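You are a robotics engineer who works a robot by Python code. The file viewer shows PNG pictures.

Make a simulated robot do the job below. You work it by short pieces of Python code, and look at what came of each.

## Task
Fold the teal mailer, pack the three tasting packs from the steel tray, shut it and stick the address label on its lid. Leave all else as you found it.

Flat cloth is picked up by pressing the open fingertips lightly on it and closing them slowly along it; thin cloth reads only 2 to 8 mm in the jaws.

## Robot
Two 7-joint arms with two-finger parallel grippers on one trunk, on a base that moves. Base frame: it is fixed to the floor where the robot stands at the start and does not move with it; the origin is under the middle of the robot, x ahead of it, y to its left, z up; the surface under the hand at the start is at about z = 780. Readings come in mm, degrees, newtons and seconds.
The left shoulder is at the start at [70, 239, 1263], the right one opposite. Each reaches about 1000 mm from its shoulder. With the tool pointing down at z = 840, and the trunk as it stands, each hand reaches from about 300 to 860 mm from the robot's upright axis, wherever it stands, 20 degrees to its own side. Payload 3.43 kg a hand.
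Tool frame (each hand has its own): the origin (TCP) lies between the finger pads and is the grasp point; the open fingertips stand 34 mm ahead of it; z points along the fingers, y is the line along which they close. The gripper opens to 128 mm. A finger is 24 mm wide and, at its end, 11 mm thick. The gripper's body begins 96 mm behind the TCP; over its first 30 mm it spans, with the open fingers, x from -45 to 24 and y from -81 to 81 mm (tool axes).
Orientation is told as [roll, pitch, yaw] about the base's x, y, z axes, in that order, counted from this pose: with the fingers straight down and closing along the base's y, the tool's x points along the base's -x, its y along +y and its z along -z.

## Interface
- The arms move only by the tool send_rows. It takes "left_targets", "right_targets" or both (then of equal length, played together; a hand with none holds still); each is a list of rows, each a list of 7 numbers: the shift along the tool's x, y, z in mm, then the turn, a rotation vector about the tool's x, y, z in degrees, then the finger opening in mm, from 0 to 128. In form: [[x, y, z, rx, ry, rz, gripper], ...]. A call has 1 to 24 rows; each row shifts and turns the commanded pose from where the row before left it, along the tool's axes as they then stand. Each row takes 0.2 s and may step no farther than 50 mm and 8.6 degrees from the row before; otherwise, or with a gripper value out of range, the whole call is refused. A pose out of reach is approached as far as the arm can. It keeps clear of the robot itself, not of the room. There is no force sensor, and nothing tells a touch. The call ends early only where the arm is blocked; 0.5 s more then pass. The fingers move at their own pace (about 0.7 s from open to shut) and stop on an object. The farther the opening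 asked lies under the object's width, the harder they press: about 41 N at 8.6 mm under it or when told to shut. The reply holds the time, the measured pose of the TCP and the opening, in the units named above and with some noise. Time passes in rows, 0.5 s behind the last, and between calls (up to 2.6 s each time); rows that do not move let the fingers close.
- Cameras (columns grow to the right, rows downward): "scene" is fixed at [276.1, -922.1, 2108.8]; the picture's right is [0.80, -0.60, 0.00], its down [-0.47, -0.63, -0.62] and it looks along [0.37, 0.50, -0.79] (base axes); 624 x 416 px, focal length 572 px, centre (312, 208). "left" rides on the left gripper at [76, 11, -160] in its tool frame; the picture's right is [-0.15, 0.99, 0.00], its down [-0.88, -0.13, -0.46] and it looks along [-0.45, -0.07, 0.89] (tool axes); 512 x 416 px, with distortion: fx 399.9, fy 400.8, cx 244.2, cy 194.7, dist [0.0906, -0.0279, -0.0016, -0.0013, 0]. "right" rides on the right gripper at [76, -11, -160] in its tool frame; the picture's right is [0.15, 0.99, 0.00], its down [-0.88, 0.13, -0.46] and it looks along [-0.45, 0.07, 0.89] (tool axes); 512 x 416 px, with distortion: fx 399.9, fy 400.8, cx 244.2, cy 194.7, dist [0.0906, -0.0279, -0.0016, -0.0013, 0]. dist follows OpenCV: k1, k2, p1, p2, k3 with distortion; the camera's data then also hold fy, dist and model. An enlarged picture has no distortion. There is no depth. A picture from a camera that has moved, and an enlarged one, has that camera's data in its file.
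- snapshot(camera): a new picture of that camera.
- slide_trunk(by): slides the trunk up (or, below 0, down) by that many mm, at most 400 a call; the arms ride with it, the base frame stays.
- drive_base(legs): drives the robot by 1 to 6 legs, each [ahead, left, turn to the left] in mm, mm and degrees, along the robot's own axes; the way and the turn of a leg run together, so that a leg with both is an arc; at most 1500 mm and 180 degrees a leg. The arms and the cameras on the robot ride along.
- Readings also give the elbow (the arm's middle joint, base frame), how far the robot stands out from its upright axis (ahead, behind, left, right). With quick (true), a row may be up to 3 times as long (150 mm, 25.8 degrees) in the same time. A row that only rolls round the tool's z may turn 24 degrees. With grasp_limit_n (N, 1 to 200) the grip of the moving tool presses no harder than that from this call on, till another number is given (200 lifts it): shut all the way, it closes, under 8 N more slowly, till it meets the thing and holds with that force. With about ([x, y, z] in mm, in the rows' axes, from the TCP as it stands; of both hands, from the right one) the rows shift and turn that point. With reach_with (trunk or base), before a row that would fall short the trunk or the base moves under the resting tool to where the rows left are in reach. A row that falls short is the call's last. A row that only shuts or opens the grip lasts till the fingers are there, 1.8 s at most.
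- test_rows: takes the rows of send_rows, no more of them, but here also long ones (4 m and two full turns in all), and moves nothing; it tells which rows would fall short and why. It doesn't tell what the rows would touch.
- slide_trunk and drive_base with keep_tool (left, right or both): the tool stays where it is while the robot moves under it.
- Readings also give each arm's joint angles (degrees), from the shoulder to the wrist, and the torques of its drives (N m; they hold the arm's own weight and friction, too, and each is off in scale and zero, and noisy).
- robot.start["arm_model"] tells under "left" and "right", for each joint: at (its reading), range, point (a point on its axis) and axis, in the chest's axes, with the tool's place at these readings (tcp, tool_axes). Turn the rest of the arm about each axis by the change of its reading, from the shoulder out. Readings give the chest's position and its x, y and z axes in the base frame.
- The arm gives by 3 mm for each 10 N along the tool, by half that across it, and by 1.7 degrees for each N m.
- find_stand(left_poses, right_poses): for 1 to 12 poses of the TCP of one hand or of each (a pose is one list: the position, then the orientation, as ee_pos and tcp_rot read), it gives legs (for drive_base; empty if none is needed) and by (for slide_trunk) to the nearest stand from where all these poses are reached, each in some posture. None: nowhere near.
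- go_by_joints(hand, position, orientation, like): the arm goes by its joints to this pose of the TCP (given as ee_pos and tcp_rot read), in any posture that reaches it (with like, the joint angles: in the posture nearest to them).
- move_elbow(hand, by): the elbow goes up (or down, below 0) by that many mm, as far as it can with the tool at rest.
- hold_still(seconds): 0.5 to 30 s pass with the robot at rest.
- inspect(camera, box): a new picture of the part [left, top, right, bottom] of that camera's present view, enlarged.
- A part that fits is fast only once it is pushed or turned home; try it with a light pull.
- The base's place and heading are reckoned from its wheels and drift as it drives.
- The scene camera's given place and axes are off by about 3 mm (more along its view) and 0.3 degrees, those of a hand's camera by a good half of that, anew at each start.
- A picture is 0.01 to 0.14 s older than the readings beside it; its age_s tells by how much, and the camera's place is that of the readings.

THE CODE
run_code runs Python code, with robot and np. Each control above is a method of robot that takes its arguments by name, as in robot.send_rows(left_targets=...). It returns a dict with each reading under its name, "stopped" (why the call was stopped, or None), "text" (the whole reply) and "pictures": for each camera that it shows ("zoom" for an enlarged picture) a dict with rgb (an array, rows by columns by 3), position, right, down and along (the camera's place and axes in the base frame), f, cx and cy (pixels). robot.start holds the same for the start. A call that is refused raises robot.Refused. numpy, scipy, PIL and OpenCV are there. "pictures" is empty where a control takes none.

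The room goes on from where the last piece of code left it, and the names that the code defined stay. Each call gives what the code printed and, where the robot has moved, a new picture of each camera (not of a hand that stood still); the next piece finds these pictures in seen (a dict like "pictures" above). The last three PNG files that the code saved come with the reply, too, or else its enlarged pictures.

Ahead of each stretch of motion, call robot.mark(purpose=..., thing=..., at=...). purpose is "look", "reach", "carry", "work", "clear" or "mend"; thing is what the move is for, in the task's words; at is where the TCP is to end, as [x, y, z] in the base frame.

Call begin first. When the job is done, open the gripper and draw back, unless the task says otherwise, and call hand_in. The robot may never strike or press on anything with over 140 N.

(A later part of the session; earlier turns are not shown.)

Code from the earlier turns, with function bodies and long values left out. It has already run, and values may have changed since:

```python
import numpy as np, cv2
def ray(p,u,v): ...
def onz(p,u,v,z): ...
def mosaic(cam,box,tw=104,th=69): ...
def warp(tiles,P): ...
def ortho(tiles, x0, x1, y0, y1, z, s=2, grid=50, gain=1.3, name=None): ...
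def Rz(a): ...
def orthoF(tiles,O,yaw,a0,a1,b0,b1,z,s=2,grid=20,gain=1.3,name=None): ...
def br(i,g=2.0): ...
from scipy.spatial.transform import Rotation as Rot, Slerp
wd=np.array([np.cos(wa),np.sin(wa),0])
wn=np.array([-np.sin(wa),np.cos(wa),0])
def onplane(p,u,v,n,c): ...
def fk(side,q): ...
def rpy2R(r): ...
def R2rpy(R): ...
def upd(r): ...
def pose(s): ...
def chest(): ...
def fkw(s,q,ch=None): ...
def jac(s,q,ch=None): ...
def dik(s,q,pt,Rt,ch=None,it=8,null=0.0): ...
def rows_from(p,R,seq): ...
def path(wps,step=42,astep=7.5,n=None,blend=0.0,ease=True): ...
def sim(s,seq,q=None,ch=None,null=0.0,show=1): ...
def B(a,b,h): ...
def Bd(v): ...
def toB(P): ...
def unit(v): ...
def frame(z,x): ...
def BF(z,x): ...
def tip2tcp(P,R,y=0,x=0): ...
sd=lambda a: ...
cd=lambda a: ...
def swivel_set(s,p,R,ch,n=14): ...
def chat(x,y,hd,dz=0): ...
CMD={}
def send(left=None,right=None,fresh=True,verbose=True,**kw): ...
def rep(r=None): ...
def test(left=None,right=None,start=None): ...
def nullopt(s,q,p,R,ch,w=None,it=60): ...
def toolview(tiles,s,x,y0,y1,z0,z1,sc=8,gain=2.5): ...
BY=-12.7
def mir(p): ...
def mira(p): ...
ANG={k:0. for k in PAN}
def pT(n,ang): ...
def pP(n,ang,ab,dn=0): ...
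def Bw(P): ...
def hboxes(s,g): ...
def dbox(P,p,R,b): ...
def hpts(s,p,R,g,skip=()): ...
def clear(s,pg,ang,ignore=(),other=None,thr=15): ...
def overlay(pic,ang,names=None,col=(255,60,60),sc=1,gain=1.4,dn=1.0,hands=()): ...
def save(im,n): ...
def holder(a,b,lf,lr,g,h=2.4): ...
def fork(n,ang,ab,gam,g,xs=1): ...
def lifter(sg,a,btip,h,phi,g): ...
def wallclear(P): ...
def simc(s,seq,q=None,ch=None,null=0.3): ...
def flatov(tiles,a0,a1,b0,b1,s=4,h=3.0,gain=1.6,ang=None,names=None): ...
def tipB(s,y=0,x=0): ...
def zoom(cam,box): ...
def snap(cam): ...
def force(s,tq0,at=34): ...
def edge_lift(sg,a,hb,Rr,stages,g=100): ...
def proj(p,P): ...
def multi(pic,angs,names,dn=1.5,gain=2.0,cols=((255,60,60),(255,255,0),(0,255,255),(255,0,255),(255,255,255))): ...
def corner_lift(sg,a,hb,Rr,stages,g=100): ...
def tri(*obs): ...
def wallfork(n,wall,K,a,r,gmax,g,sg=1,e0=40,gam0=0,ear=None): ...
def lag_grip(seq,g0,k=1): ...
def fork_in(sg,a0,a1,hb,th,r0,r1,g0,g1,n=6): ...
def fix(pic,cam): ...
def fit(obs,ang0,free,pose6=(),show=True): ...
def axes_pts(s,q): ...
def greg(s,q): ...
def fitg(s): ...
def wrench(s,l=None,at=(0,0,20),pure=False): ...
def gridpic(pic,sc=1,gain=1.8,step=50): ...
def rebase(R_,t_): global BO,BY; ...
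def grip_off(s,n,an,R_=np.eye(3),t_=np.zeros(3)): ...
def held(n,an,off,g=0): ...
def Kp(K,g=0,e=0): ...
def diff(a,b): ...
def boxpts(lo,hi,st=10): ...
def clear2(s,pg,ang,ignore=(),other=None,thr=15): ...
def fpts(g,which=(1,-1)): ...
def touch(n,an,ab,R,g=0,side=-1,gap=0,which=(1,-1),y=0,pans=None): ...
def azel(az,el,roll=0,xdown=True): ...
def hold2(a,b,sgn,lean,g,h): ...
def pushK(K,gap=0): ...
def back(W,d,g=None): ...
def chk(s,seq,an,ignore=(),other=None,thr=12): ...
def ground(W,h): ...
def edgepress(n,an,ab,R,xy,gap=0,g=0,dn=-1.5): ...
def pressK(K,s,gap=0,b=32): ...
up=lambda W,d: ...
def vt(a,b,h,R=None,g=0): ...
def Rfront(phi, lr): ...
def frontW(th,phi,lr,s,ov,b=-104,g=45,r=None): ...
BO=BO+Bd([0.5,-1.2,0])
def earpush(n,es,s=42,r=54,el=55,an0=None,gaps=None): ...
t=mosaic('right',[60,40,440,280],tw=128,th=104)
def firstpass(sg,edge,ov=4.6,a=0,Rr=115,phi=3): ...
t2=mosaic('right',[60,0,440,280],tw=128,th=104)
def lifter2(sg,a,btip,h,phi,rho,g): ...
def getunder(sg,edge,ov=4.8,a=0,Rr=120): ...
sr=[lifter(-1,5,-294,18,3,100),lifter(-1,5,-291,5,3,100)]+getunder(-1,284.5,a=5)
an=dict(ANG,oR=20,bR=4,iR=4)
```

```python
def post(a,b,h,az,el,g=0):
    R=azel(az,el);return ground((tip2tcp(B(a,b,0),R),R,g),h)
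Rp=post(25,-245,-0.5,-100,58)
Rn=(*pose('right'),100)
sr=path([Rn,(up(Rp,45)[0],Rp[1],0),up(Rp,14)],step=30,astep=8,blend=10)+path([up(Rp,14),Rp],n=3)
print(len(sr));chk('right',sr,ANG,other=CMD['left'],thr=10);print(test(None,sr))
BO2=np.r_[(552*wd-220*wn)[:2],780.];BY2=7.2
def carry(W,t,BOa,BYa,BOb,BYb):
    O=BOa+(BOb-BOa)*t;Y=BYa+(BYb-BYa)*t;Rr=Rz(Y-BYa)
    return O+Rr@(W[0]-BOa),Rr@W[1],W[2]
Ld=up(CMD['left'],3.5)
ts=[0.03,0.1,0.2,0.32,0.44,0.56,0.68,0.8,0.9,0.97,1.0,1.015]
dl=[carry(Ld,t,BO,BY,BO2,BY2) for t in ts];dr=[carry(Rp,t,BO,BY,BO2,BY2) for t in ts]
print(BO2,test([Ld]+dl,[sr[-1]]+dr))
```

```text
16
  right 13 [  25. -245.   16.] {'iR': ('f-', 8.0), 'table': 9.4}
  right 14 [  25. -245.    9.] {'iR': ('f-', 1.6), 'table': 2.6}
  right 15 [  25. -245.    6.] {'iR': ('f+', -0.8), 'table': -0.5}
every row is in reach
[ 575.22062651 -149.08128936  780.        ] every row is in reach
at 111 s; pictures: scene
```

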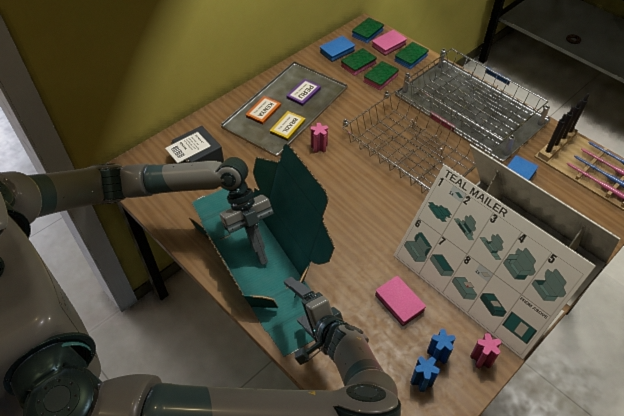

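```python
Rp=post(25,-245,-2.2,-100,58)
sr=path([Rn,(up(Rp,45)[0],Rp[1],0),up(Rp,14)],step=30,astep=8,blend=10)+path([up(Rp,14),Rp],n=3)
robot.mark(purpose='reach',thing='teal mailer: finger on the right side panel',at=[float(v) for v in Rp[0]])
r=send(None,sr)
Fr=wrench('right',at=(12,0,34),pure=True)[0];print(Fr)
if Fr[2]<-5:
    dl=[carry(Ld,t,BO,BY,BO2,BY2) for t in ts];dr=[carry(Rp,t,BO,BY,BO2,BY2) for t in ts]
    robot.mark(purpose='carry',thing='teal mailer: slide it to the table edge',at=[float(v) for v in dl[-1][0]])
    r=send([Ld]+dl,[Rp]+dr,fresh=False)
    print(wrench('left',at=(12,0,34),pure=True),wrench('right',at=(12,0,34),pure=True))
    BO,BY=BO2.copy(),BY2
    save(np.hstack([overlay(snap('left'),ANG,gain=2,sc=1.5,dn=1.5),overlay(snap('right'),ANG,gain=2,sc=1.5,dn=1.5)]),'a.png')
    save(overlay(zoom('scene',[140,170,380,380]),ANG,sc=1.8,dn=1.5),'b.png')
```

```text
t 114.6 stopped None
["right joints allow a turn about the tool's z of: [20.0, -330.0]"]
left [ 686.3 -143.9  817.9] B [10.4 -1.7 37.9] rpy [1.1, -30.8, -97.1] g 0.1 err [ 3.3  1.9 10. ] 1.3deg 
   q [39.4, 28.7, -46.1, 92.2, 71.4, -82.5, -54.3] el [429.7, 182.5, 976.6] tq [10.85, 4.17, 0.51, 0.85, -0.89, -1.83, 0.09]
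right [ 670.4 -404.2  817.6] B [  22.  -262.3   37.6] rpy [-0.4, -32.1, 74.2] g 0.0 err [0.2 0.5 4.6] 0.4deg 
   q [98.0, 33.4, -146.2, 103.4, -76.1, 6.4, 155.8] el [532.1, -702.7, 1289.2] tq [19.74, -3.87, 3.48, -1.59, -0.06, 0.26, -0.03]
base [90.1, -245.2, -0.4] chest [96.2, -241.7, 1260.0]
[  2.4   2.5 -14.5]
t 117.8 stopped None
["left joints allow a turn about the tool's z of: [160.0, -230.0]", "right joints allow a turn about the tool's z of: [60.0, -310.0]"]
left [ 586.1 -150.7  818.3] B [-88.5 -19.   38.3] rpy [1.1, -30.6, -83.6] g 0.1 err [4.7 1.6 6.9] 1.2deg 
   q [27.2, 34.7, -44.6, 116.7, 59.1, -79.9, -28.1] el [354.9, 219.7, 942.3] tq [6.83, 5.54, 0.6, 2.83, 1.07, -1.84, 0.07]
right [ 634.8 -407.5  818.4] B [ -13.  -269.3   38.4] rpy [-0.9, -32.0, 87.5] g 0.0 err [5.6 0.  5.4] 0.9deg 
   q [88.0, 44.0, -127.3, 105.6, -79.4, 24.8, 139.5] el [487.8, -764.3, 1224.2] tq [14.7, -2.82, 2.63, 2.77, 0.24, 0.92, 0.13]
base [90.1, -245.1, -0.4] chest [98.3, -242.9, 1258.5]
(array([ -4.9,  -4.9, -14.4]), array([-0.,  0.,  0.])) (array([ -4.4,   3.5, -14.7]), array([-0.,  0., -0.]))
at 118 s; pictures: scene, right, left, a.png, b.png
```

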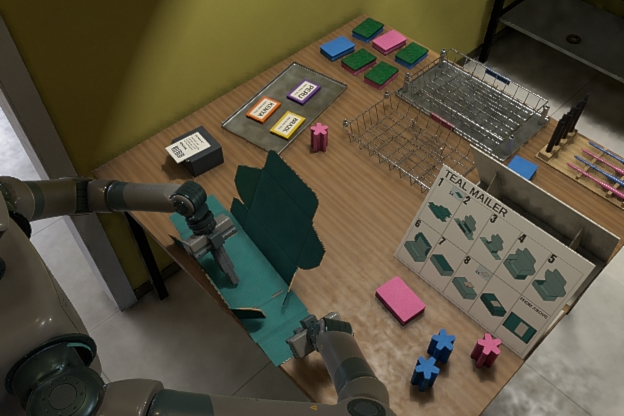

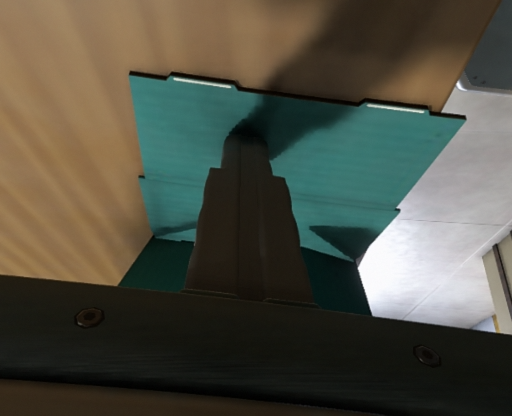

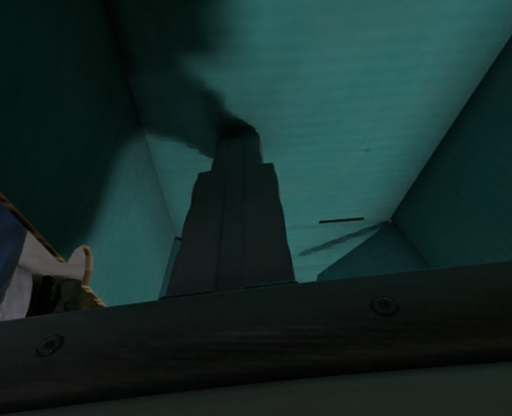

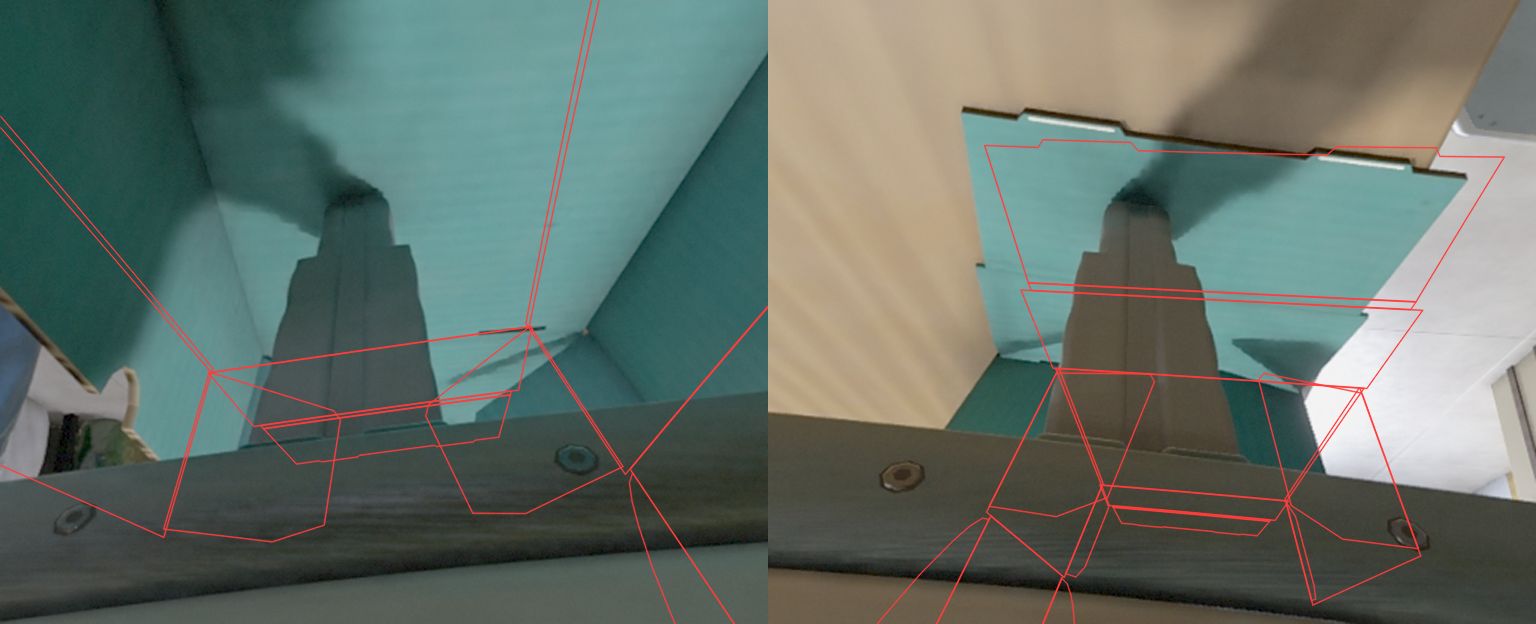

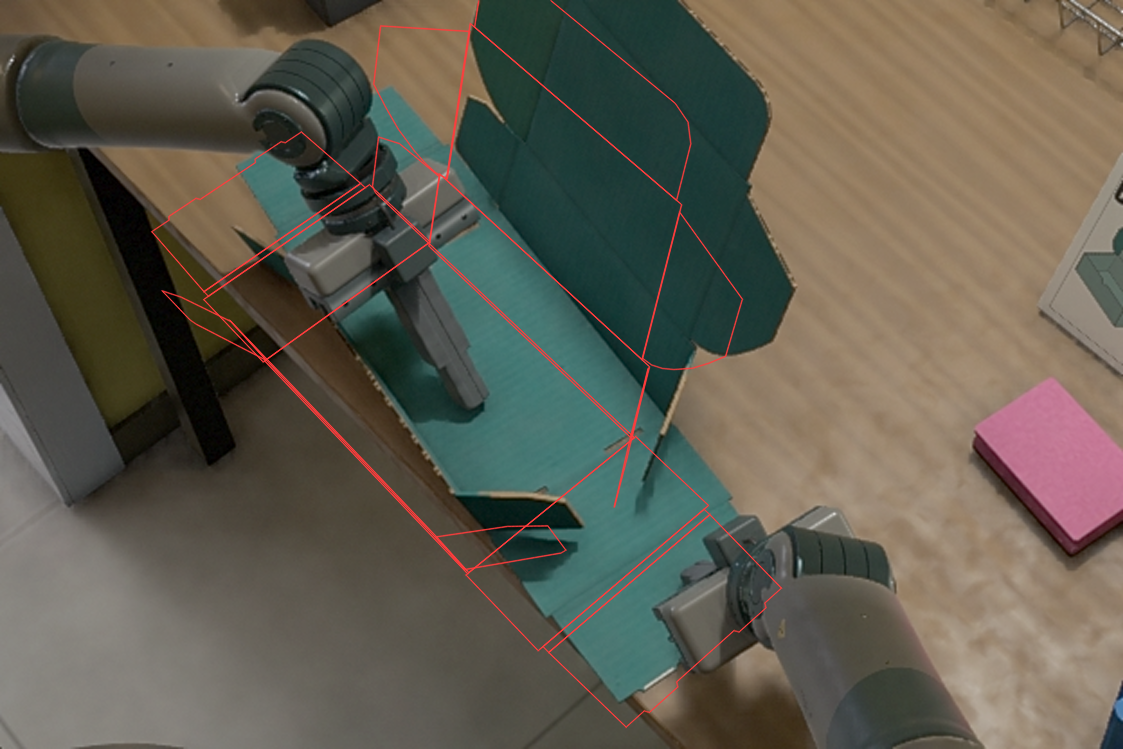

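```python
za=zoom('scene',[140,170,380,380]);k=1.8;Rs=snap('right');Ls=snap('left')
obs=[(za,237/k,166/k,'iL',(-73.3,284.5),1.5),(za,391/k,88/k,'iL',(73.3,284.5),1.5),(za,621/k,700/k,'iR',(-73.3,-284.5),1.5),(za,546/k,616/k,'oR',(-80.7,-203),1.5),(za,731/k,497/k,'oR',(80.7,-203),1.5),
(za,749/k,190/k,'lid',(311,-112.5),1.5),(za,795/k,288/k,'dR',(279,-181),1.5),(za,456/k,493/k,'F',(-157.5,-120.5),0),(za,234/k,228/k,'eFL',(-139,195),0),(za,470/k,98/k,'eKL',(139,195),0),(za,583/k,526/k,'eFR',(-86,-195),0),(za,643/k,483/k,'eKR',(86,-195),0),
(Rs,130,74,'iR',(73.3,-284.5),1.5),(Rs,466,120,'iR',(-73.3,-284.5),1.5),(Rs,139,178,'oR',(80.7,-203),1.5),(Rs,400,211,'oR',(-80.7,-203),1.5),(Ls,319,222,'base',(25.5,-116.8),1.5),(Ls,364,219,'base',(58,-116.8),1.5)]
an,R_,t_=fit(obs,ANG,['F','K','eFL','eKL','eFR','eKR'],['a','b','rz'])
rebase(R_,t_);ANG.update(an);print(BO,BY)
def aedge(b): return round((497-B(0,b,0)@wd)/(Bd([1,0,0])@wd),1)
print([(b,aedge(b)) for b in(-284,-200,-122,0,122,284)],tipB('left').round(1),tipB('right').round(1))
P=onz(Rs,441,112,780);print(P@wd,onz(Rs,490,20,780)@wd)
```

```text
{'F': 78.5, 'K': 69.4, 'eFL': -16.8, 'eKL': -1.9, 'eFR': 53.0, 'eKR': 52.7, 'a': 45.8, 'b': -0.1, 'rz': -8.0} res [1.4 2.3 4.1 3.7 3.5 0.6 2.2 1.  2.7 1.7 2.  1.5 4.  3.2 2.6 2.3 1.4 1.8]
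[ 620.69245071 -143.4695724   780.        ] -0.8371576778878156
[(-284, np.float64(-61.7)), (-200, np.float64(-73.6)), (-122, np.float64(-84.6)), (0, np.float64(-101.8)), (122, np.float64(-119.0)), (284, np.float64(-141.9))] [-31.7 -24.8   9. ] [  19.  -245.8    9.6]
494.25008744264983 494.46107013282153
at 118 s; pictures: 381_zoom.png
```

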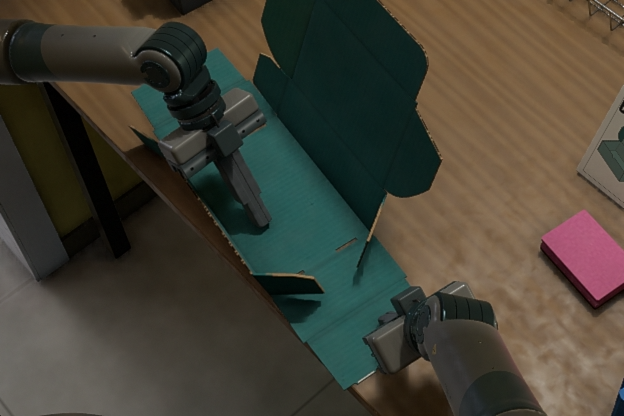

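```python
O1,Y1=BO.copy(),BY
Lm=(*pose('left'),0)
Lk=post(-66,70,7,90,60)
pull=-wd*63+wn*(-4)
sl=path([CMD['left'],up(Lm,8),(Lk[0]+Bd([14,-6,3]),Lk[1],0),Lk],step=30,blend=8)
sl+=[(Lk[0]+pull*t,Rz(8*t)@Lk[1],0) for t in(0.08,0.22,0.4,0.58,0.76,0.9,0.98,1.0)]
# predicted new frame
cpt=B(-78.7,70,0)+pull*60/63;BY=7.2;BO=cpt-Bd([-78.7,70,0]);BO[2]=780
print(BO,aedge(-284),aedge(284))
Hl=post(6,-20,-6,90,60)
sl+=path([sl[-1],(up(Hl,16)[0]+Bd([-10,10,0]),Hl[1],0),up(Hl,14)],step=34,blend=8)+path([up(Hl,14),Hl],n=3)
Rm=(*pose('right'),0);Rh=post(-72,-322,30,-105,47)
sr=path([CMD['right'],up(Rm,25),(Rh[0]+Bd([40,10,25]),Rh[1],0),Rh],n=16,blend=10)
print(len(sl),test(sl,sr))
robot.mark(purpose='carry',thing='teal mailer: pull it to the table edge',at=[float(v) for v in Hl[0]])
r=send(sl,sr,fresh=False)
print(wrench('left',at=(12,0,34),pure=True))
save(np.hstack([overlay(snap('left'),ANG,gain=2,sc=1.5,dn=1.5),overlay(snap('right'),ANG,gain=2,sc=1.5,dn=1.5)]),'a.png')
za=zoom('scene',[140,170,380,380]);save(overlay(za,ANG,sc=1.8,dn=1.5),'b.png')
```

```text
[ 570.82692709 -143.21096927  780.        ] -51.4 -51.4
22 every row is in reach
t 123.0 stopped None
["left joints allow a turn about the tool's z of: [160.0, -230.0]", "right joints allow a turn about the tool's z of: [80.0, -290.0]"]
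left [ 578.5 -146.   818. ] B [ 7.3 -3.7 38. ] rpy [0.4, -30.8, -83.2] g 0.1 err [ 1.3 -0.7  8.6] 0.9deg 
   q [26.3, 35.7, -44.5, 116.9, 59.9, -79.1, -28.5] el [348.5, 226.0, 945.5] tq [9.78, 8.69, 1.62, -0.9, -1.53, -1.59, 0.01]
right [ 537.4 -493.3  841.3] B [ -77.  -343.1   61.3] rpy [-0.4, -42.7, 82.4] g 0.0 err [ 1.   1.3 -1.8] 0.4deg 
   q [80.9, 67.4, -122.7, 117.5, -70.5, 22.1, 119.4] el [345.4, -866.4, 1213.7] tq [16.14, 0.89, 7.27, 2.54, 0.09, -0.59, 0.04]
base [90.0, -245.1, -0.4] chest [95.5, -242.9, 1260.3]
(array([  3.1,  -2.9, -20.5]), array([0., 0., 0.]))
at 123 s; pictures: scene, right, left, a.png, b.png
```

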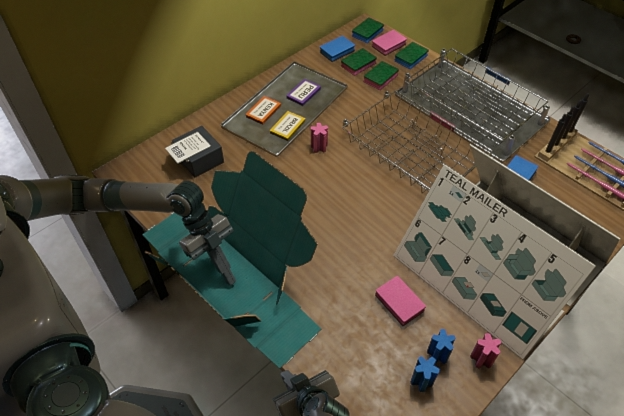

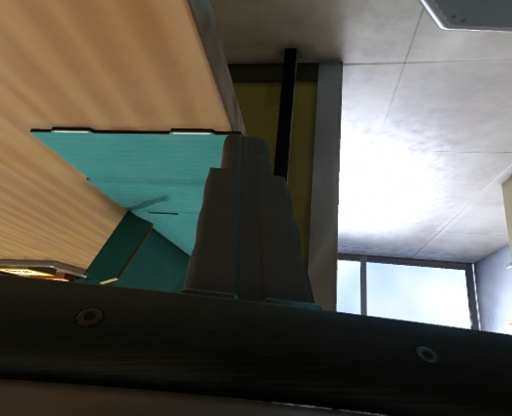

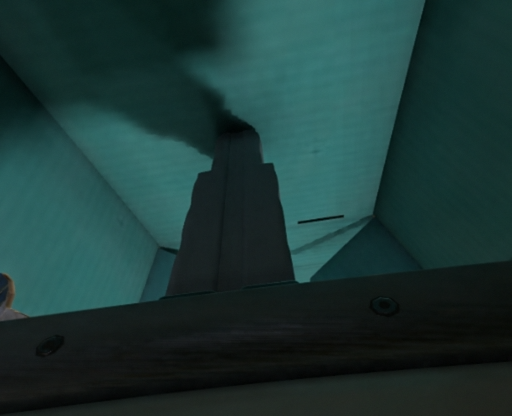

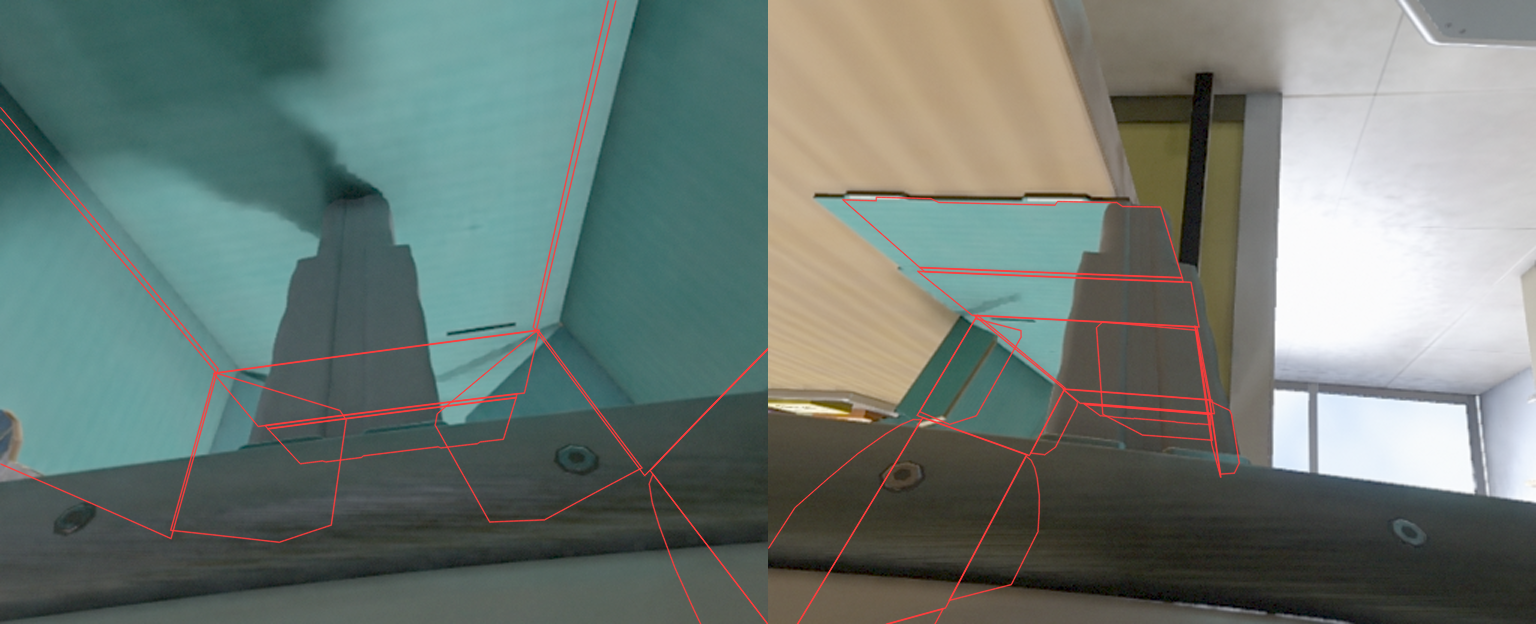

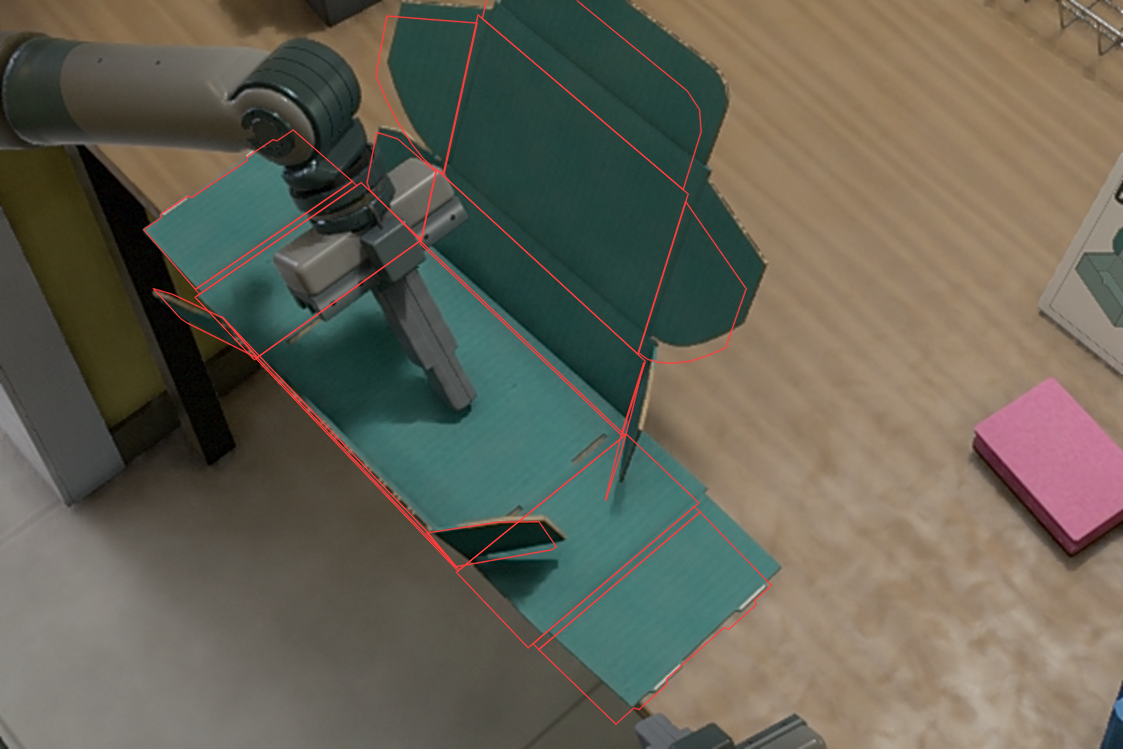

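```python
k=1.8;Rs=snap('right');Ls=snap('left')
obs=[(za,145/k,230/k,'iL',(-73.3,284.5),1.5),(za,632/k,707/k,'iR',(-73.3,-284.5),1.5),(za,780/k,567/k,'iR',(73.3,-284.5),1.5),(za,707/k,488/k,'oR',(80.7,-203),1.5),
(za,709/k,168/k,'lid',(311,-112.5),1.5),(za,766/k,264/k,'dR',(279,-181),1.5),(za,433/k,532/k,'F',(-157.5,-120.5),0),(za,154/k,291/k,'eFL',(-139,195),0),(za,564/k,540/k,'eFR',(-86,-195),0),(za,621/k,482/k,'eKR',(86,-195),0),(za,654/k,341/k,'K',(157.3,-120.5),0),(za,400/k,3/k,'dL',(279,181),0),
(Rs,31,131,'iR',(73.3,-284.5),1.5),(Rs,241,135,'iR',(-73.3,-284.5),1.5),(Rs,87,179,'oR',(80.7,-203),1.5),(Ls,298,222,'base',(25.5,-116.8),1.5),(Ls,344,216,'base',(58,-116.8),1.5)]
an,R_,t_=fit(obs,ANG,['F','K','lid','eFL','eFR','eKR','dL'],['a','b','rz'])
rebase(R_,t_);ANG.update(an);print(BO,BY,[(b,aedge(b)) for b in(-284,0,284)],tipB('left').round(1))
print([round(onz(Rs,*uv,780)@wd,1) for uv in[(231,128),(187,5)]])
```

```text
{'F': 73.5, 'K': 66.0, 'lid': -1.6, 'eFL': -14.3, 'eFR': 49.8, 'eKR': 51.5, 'dL': 30.3, 'a': 7.6, 'b': 2.3, 'rz': 1.6} res [2.2 0.4 1.3 1.1 2.1 0.5 2.  0.8 1.1 1.1 2.9 0.1 3.1 2.8 2.  0.5 0.6]
[ 578.11106601 -140.02173797  780.        ] 8.767482911072602 [(-284, np.float64(-66.8)), (0, np.float64(-59.0)), (284, np.float64(-51.3))] [ -0.9 -23.4   8.8]
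[np.float64(493.8), np.float64(494.0)]
at 123 s; pictures: none, as the robot has not moved
```

```python
def aedge(b): return round(float((494.5-B(0,b,0)@wd)/(Bd([1,0,0])@wd)),1)
Lm=(*pose('left'),0)
Lk=post(-66.5,-90,7,90,60)
pull=-wd*15
sl=path([CMD['left'],up(Lm,8),(Lk[0]+Bd([12,6,2]),Lk[1],0),Lk],step=30,blend=8)
sl+=[(Lk[0]+pull*t,Lk[1],0) for t in(0.25,0.6,0.9,1.0)]
cpt=B(-78.7,-90,0)+pull*11.5/15;BY=BY-1.8;BO=cpt-Bd([-78.7,-90,0]);BO[2]=780
print(BO,aedge(-284),aedge(284))
Hl=post(8,-20,-6,90,60)
sl+=path([sl[-1],(up(Hl,16)[0]+Bd([-10,-8,0]),Hl[1],0),up(Hl,14)],step=34,blend=8)+path([up(Hl,14),Hl],n=3)
print(len(sl),test(sl))
robot.mark(purpose='carry',thing='teal mailer: pull its right end over the table edge',at=[float(v) for v in Hl[0]])
r=send(sl,fresh=False)
print(wrench('left',at=(12,0,34),pure=True))
Rs=snap('right');Ls=snap('left')
save(np.hstack([overlay(Ls,ANG,gain=2,sc=1.5,dn=1.5),overlay(Rs,ANG,gain=2,sc=1.5,dn=1.5)]),'a.png')
za=zoom('scene',[140,150,380,380]);save(overlay(za,ANG,sc=1.8,dn=1.5),'b.png')
```

```text
[ 569.84087005 -143.52512071  780.        ] -51.7 -54.0
17 every row is in reach
t 126.6 stopped None
["left joints allow a turn about the tool's z of: [160.0, -230.0]"]
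left [ 579.4 -146.3  818.5] B [ 9.2 -3.9 38.5] rpy [0.4, -31.0, -83.2] g 0.1 err [ 1.2 -0.9  9.1] 1.1deg 
   q [26.6, 35.7, -44.8, 116.7, 60.2, -78.8, -28.5] el [351.7, 227.0, 950.9] tq [8.48, 7.09, 2.7, 0.8, -0.85, -1.37, 0.01]
right [ 537.  -493.   841.6] B [ -75.  -342.9   61.6] rpy [-0.5, -42.7, 82.4] g 0.0 err [ 0.6  1.6 -1.5] 0.5deg 
   q [81.1, 67.5, -122.8, 117.6, -70.7, 22.2, 119.6] el [346.4, -866.6, 1211.1] tq [15.35, 0.68, 7.93, 1.93, 0.28, -0.56, -0.02]
base [90.1, -245.1, -0.4] chest [96.0, -242.7, 1260.4]
(array([  1. ,  -3.3, -17.1]), array([-0.,  0.,  0.]))
at 127 s; pictures: scene, a.png, b.png
```

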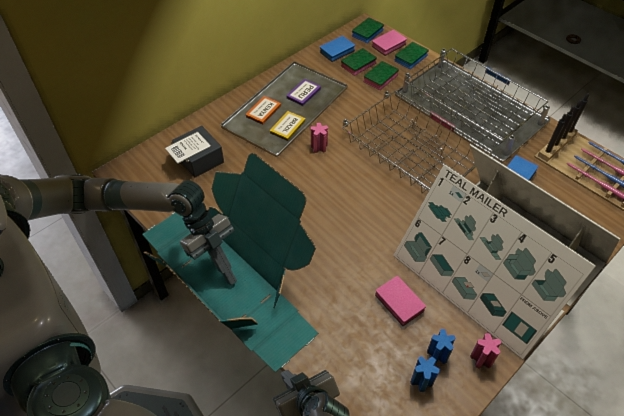

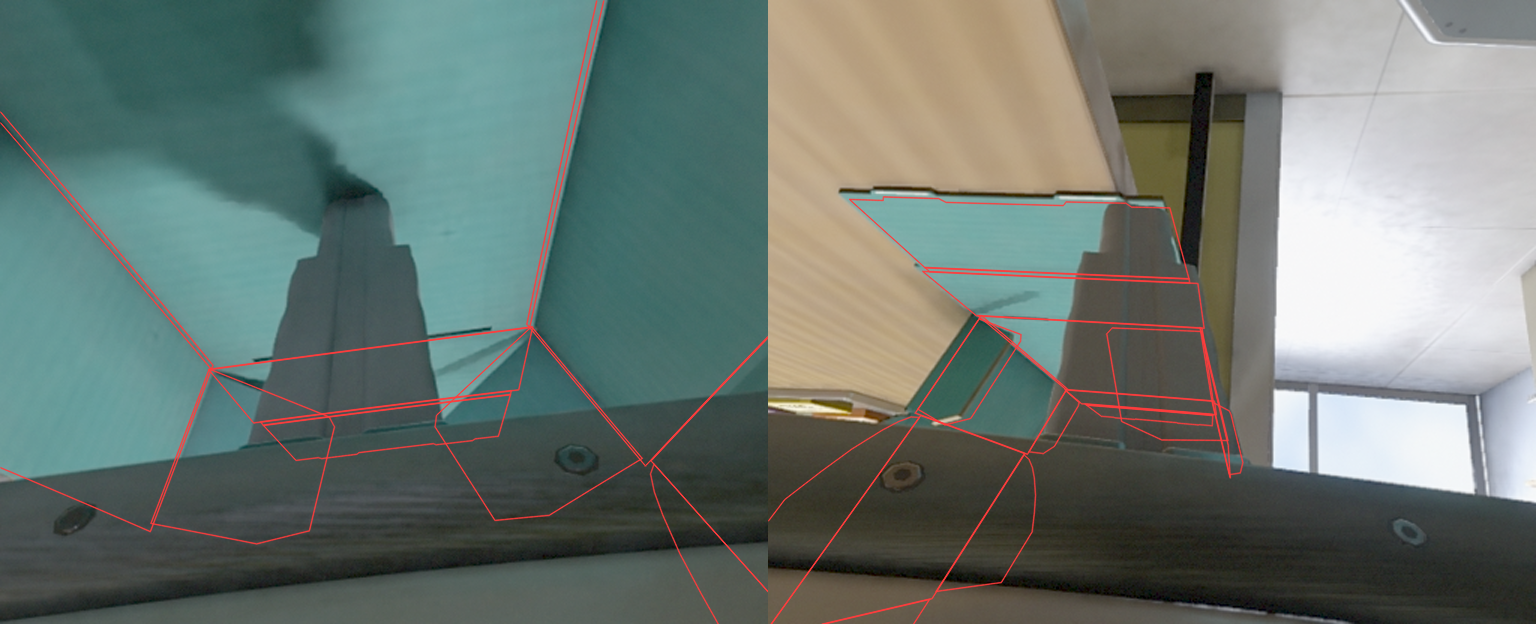

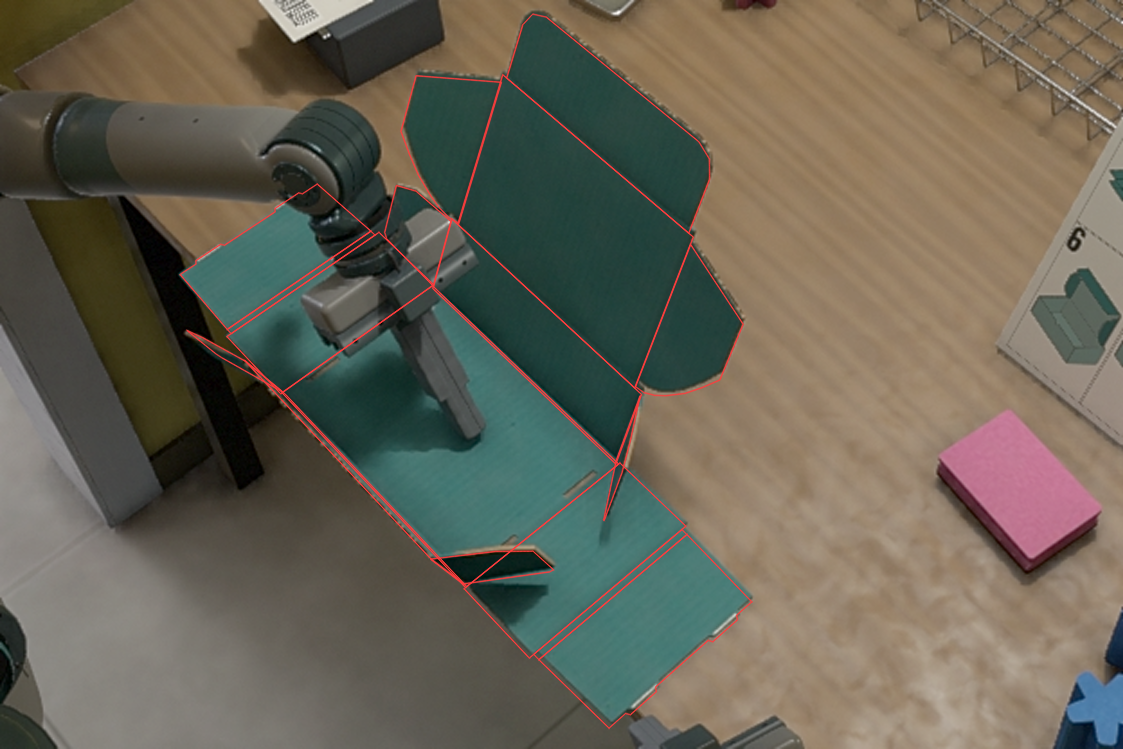

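```python
ps=zoom('scene',[180,190,400,340])
save(overlay(ps,ANG),'s.png')
pr=snap('right'); save(overlay(pr,ANG,sc=2),'r.png')
pl=snap('left'); save(overlay(pl,ANG,sc=2),'l.png')
rep()
```

```text
left [ 579.4 -146.3  818.5] B [ 9.2 -3.9 38.5] rpy [0.4, -31.0, -83.2] g 0.1 err [ 1.2 -0.9  9.1] 1.1deg 
   q [26.6, 35.7, -44.8, 116.7, 60.2, -78.8, -28.5] el [351.7, 227.0, 950.9] tq [8.48, 7.09, 2.7, 0.8, -0.85, -1.37, 0.01]
right [ 537.  -493.   841.6] B [ -75.  -342.9   61.6] rpy [-0.5, -42.7, 82.4] g 0.0 err [ 0.6  1.6 -1.5] 0.5deg 
   q [81.1, 67.5, -122.8, 117.6, -70.7, 22.2, 119.6] el [346.4, -866.6, 1211.1] tq [15.35, 0.68, 7.93, 1.93, 0.28, -0.56, -0.02]
base [90.1, -245.1, -0.4] chest [96.0, -242.7, 1260.4]
at 127 s; pictures: s.png, r.png, l.png
```

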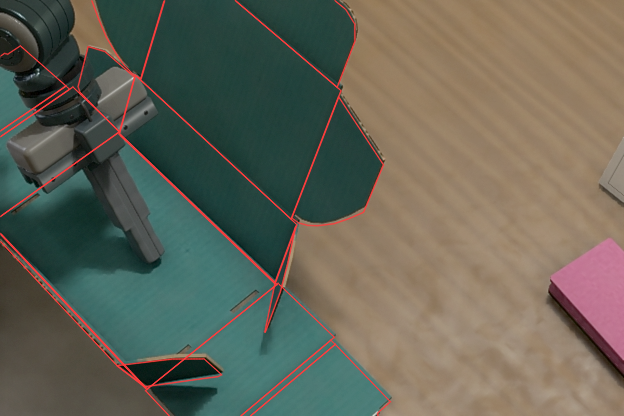

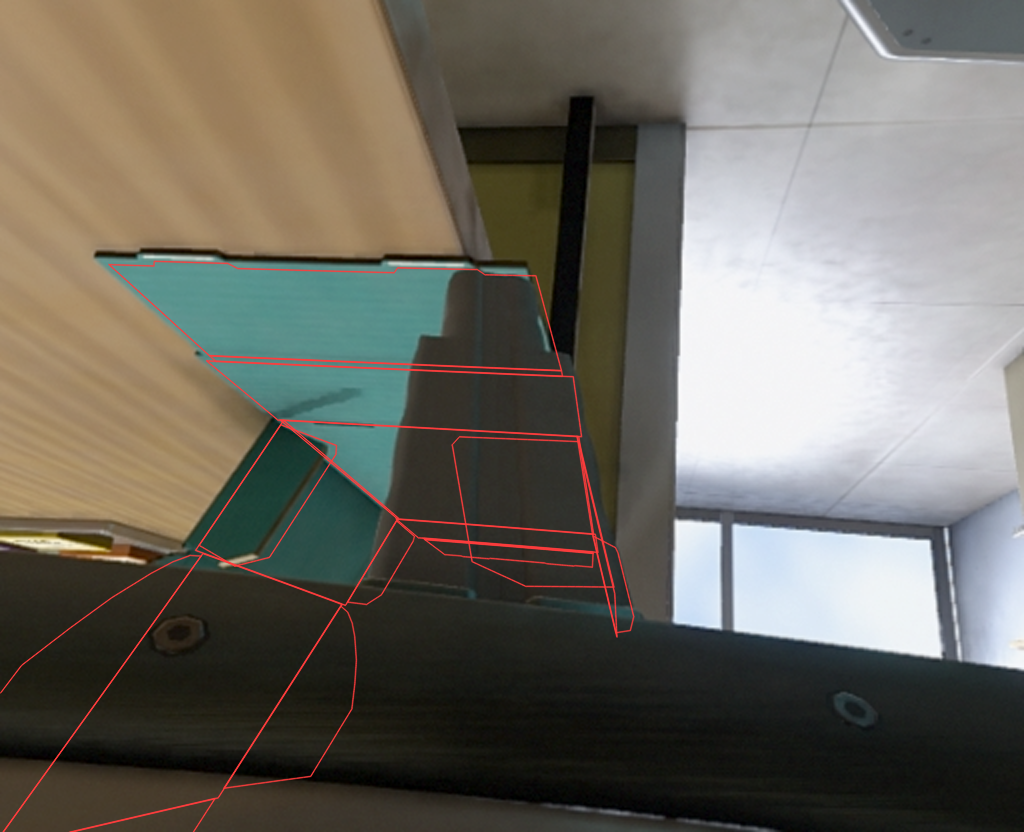

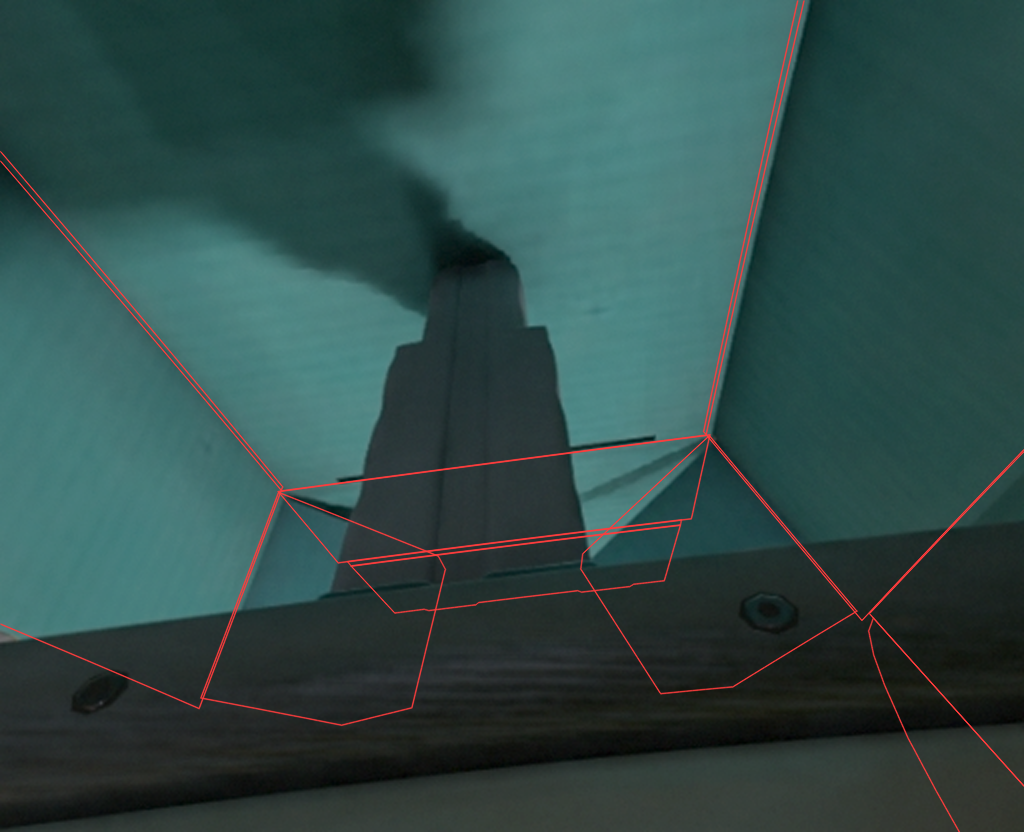

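```python
z=zoom('right',[200,90,300,171]); save(gridpic(z,2,1.8),'z.png')
print(z['rgb'].shape)
for (u,v,h) in [(465,255,0),(380,0,0),(528,265,3),(96,255,3),(140,251,3),(220,253,3),(385,260,3)]:
    print((u,v),toB(onz(pr,u/2,v/2,780+h)).round(1))
print(toB(pr['position']), aedge(-280), tipB('right'))
for sg in(1,-1):
    print(proj(z,(pose('right')[0]+pose('right')[1]@[12,sg*11,34])[None])*2)
```

```text
(416, 512, 3)
(465, 255) [ -51.8 -291.6    0. ]
(380, 0) [ -52.1 -388.     0. ]
(528, 265) [ -71.9 -291.4    3. ]
(96, 255) [  73.3 -290.9    3. ]
(140, 251) [  55.6 -294.3    3. ]
(220, 253) [  27.9 -294.5    3. ]
(385, 260) [ -26.6 -292.7    3. ]
[-105.29646546 -505.8298428   125.8363848 ] -51.7 [ -68.90540327 -320.66956267   36.6138552 ]
[[734.05423187 530.81732045]]
[[293.82062404 468.16858322]]
at 127 s; pictures: z.png
```

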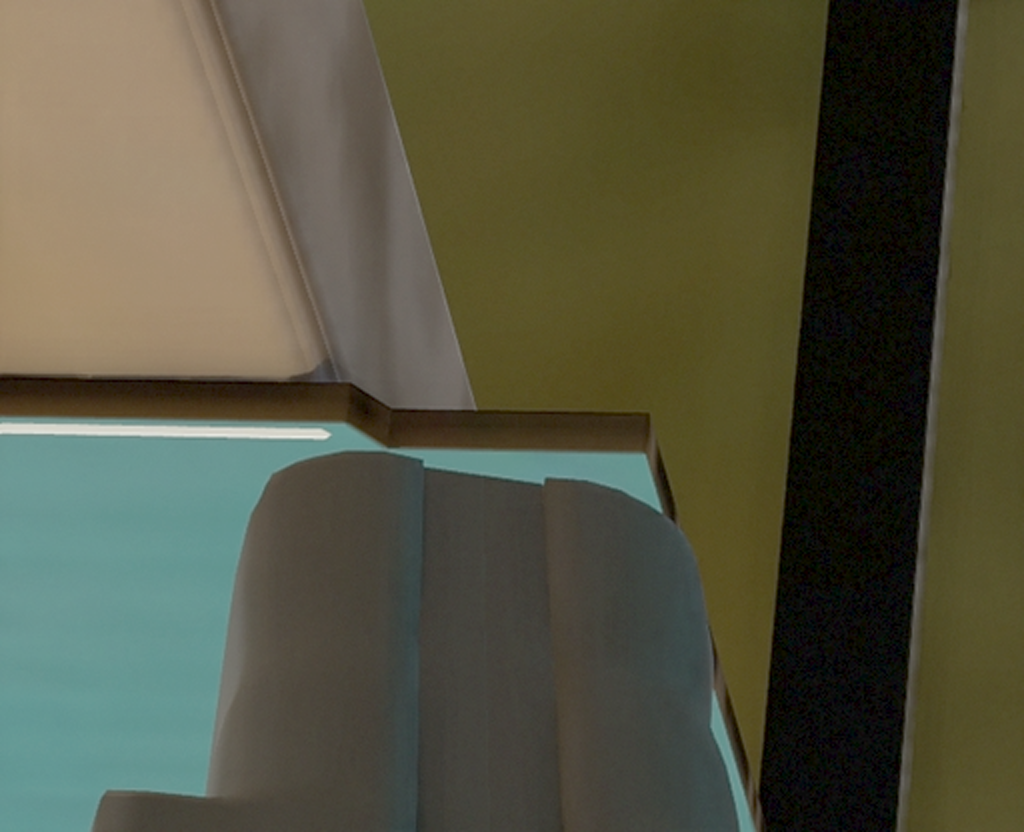

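```python
def uc(a,b,h,az,el,g=0):
    R=azel(az,el);return B(a,b,h)-R@[-12,0,34.],R,g
def pol(sg,a,rho,psi,az,el,g=0,off=0):
    return uc(a,sg*(122.5+rho*cd(psi)+off*sd(psi)),1.5+rho*sd(psi)-off*cd(psi),az,el,g)
cur=(*pose('right'),0)
W1=[cur,uc(-69,-305,0,-105,45),uc(-66.5,-268,-30,-105,45)]
s1=path(W1,step=22,blend=6)
W2=[W1[-1],uc(-66.5,-267,0,-105,45),uc(-64,-261,38,-105,45),pol(-1,-45,128,30,-103,45)]
s2=path(W2,step=22,blend=8)
W3=[W2[-1],pol(-1,-22,104,45,-100,45),pol(-1,-4,80,57,-97,45),pol(-1,2,68,72,-96,45,off=3),pol(-1,2,68,90,-96,45,off=3),pol(-1,2,68,105,-96,45,off=3),pol(-1,2,68,120,-96,45,off=3)]
s3=path(W3,step=16,blend=5)
print(len(s1),len(s2),len(s3))
q=sim('right',s1+s2+s3,show=3,null=0.3)
chk('right',s1+s2+s3,ANG,ignore=('iR','oR','bR'),other=Hl)
print(test(right=s1+s2))
print(test(right=(s1+s2)[::2]+s3))
```

```text
6 7 11
0 [ 536. -492.  831.] el [ 334. -870. 1188.] q [  72.   68. -113.  116.  -73.   25.  120.] err 0.1
3 [ 533. -471.  783.] el [ 322. -858. 1123.] q [ 50.  65. -93. 111. -79.  27. 120.] err 0.0
6 [ 532. -449.  777.] el [ 311. -848. 1089.] q [ 40.  62. -80. 112. -88.  32. 127.] err 0.0
9 [ 534. -442.  831.] el [ 300. -854. 1093.] q [ 37.  64. -69. 118. -92.  39. 135.] err 0.0
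12 [ 550. -413.  861.] el [ 323. -839. 1080.] q [ 39.  60. -65. 120. -93.  46. 139.] err 0.0
15 [ 568. -377.  870.] el [ 357. -814. 1067.] q [ 43.  54. -67. 117. -94.  49. 141.] err 0.0
18 [ 587. -334.  863.] el [ 398. -780. 1059.] q [ 48.  47. -71. 112. -93.  50. 140.] err 0.0
21 [ 586. -288.  864.] el [ 424. -750. 1049.] q [ 50.  42. -74. 112. -98.  50. 146.] err 0.0
23 [ 583. -266.  857.] el [ 431. -733. 1037.] q [  49.   39.  -74.  112. -101.   50.  148.] err 0.0
  right 1 [ -70. -316.    8.] {'table': -0.7}
  right 2 [ -71. -311.   -9.] {'table': -17.9}
  right 3 [ -70. -297.  -21.] {'table': -29.9}
  right 4 [ -69. -283.  -33.] {'table': -41.7}
  right 5 [ -69. -276.  -38.] {'table': -47.0}
  right 6 [ -69. -276.  -27.] {'table': -35.8}
  right 7 [ -69. -275.   -9.] {'table': -17.3}
  right 8 [ -68. -272.    9.] {'table': 1.0}
every row is in reach
every row is in reach
at 127 s; pictures: scene
```

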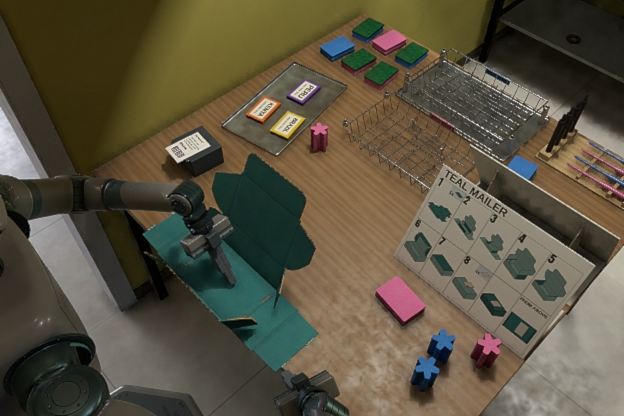

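```python
robot.mark(purpose='work',thing='right side panel of the teal mailer (fold it up)',at=[float(x) for x in s3[-1][0]])
r=send(right=s1+s2)
print(wrench('right',pure=True),wrench('left',pure=True))
```

```text
t 129.6 stopped None
["right joints allow a turn about the tool's z of: [100.0, -310.0]"]
left [ 579.5 -146.4  818.4] B [ 9.2 -4.  38.4] rpy [0.3, -31.0, -83.2] g 0.1 err [ 1.2 -1.   9. ] 1.0deg 
   q [26.4, 35.5, -44.3, 116.7, 60.2, -79.3, -28.7] el [350.1, 229.5, 948.5] tq [8.73, 7.43, 2.22, 0.93, -0.95, -1.38, -0.04]
right [ 552.5 -413.8  861.5] B [ -50.  -266.2   81.5] rpy [0.4, -45.1, 83.6] g 0.0 err [ 2.3 -1.1  0.4] 0.3deg 
   q [84.8, 57.9, -125.1, 120.0, -79.3, 17.2, 135.7] el [410.8, -831.4, 1220.7] tq [19.19, -1.04, 8.15, 2.57, 0.13, -1.09, 0.06]
base [90.1, -245.2, -0.4] chest [97.3, -242.3, 1260.6]
(array([ 1.5,  2. , -1.1]), array([-0.,  0., -0.])) (array([  1.2,  -3.7, -17.2]), array([-0., -0., -0.]))
at 130 s; pictures: scene, right
```

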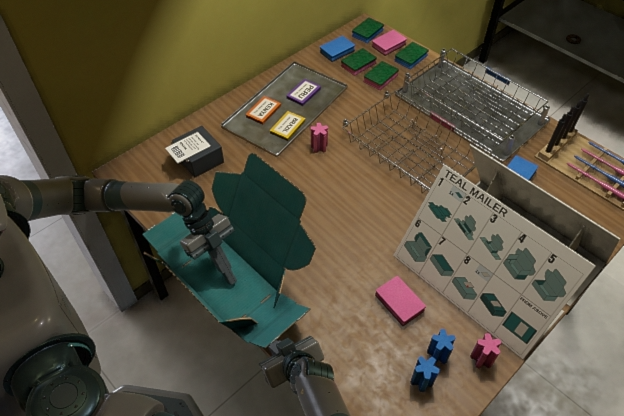

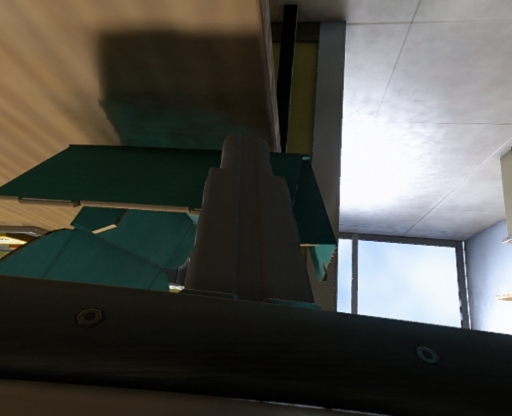

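```python
ps=zoom('scene',[200,265,335,355]); pr=snap('right')
an=dict(ANG,oR=15,bR=15,iR=15)
save(overlay(ps,an,['base','oR','bR','iR','eFR','eKR','F','K'],sc=2,gain=1.8),'s.png')
save(overlay(pr,an,['base','oR','bR','iR','eFR','eKR','F','K'],sc=2,gain=1.8),'r.png')
```

```text
at 130 s; pictures: s.png, r.png
```

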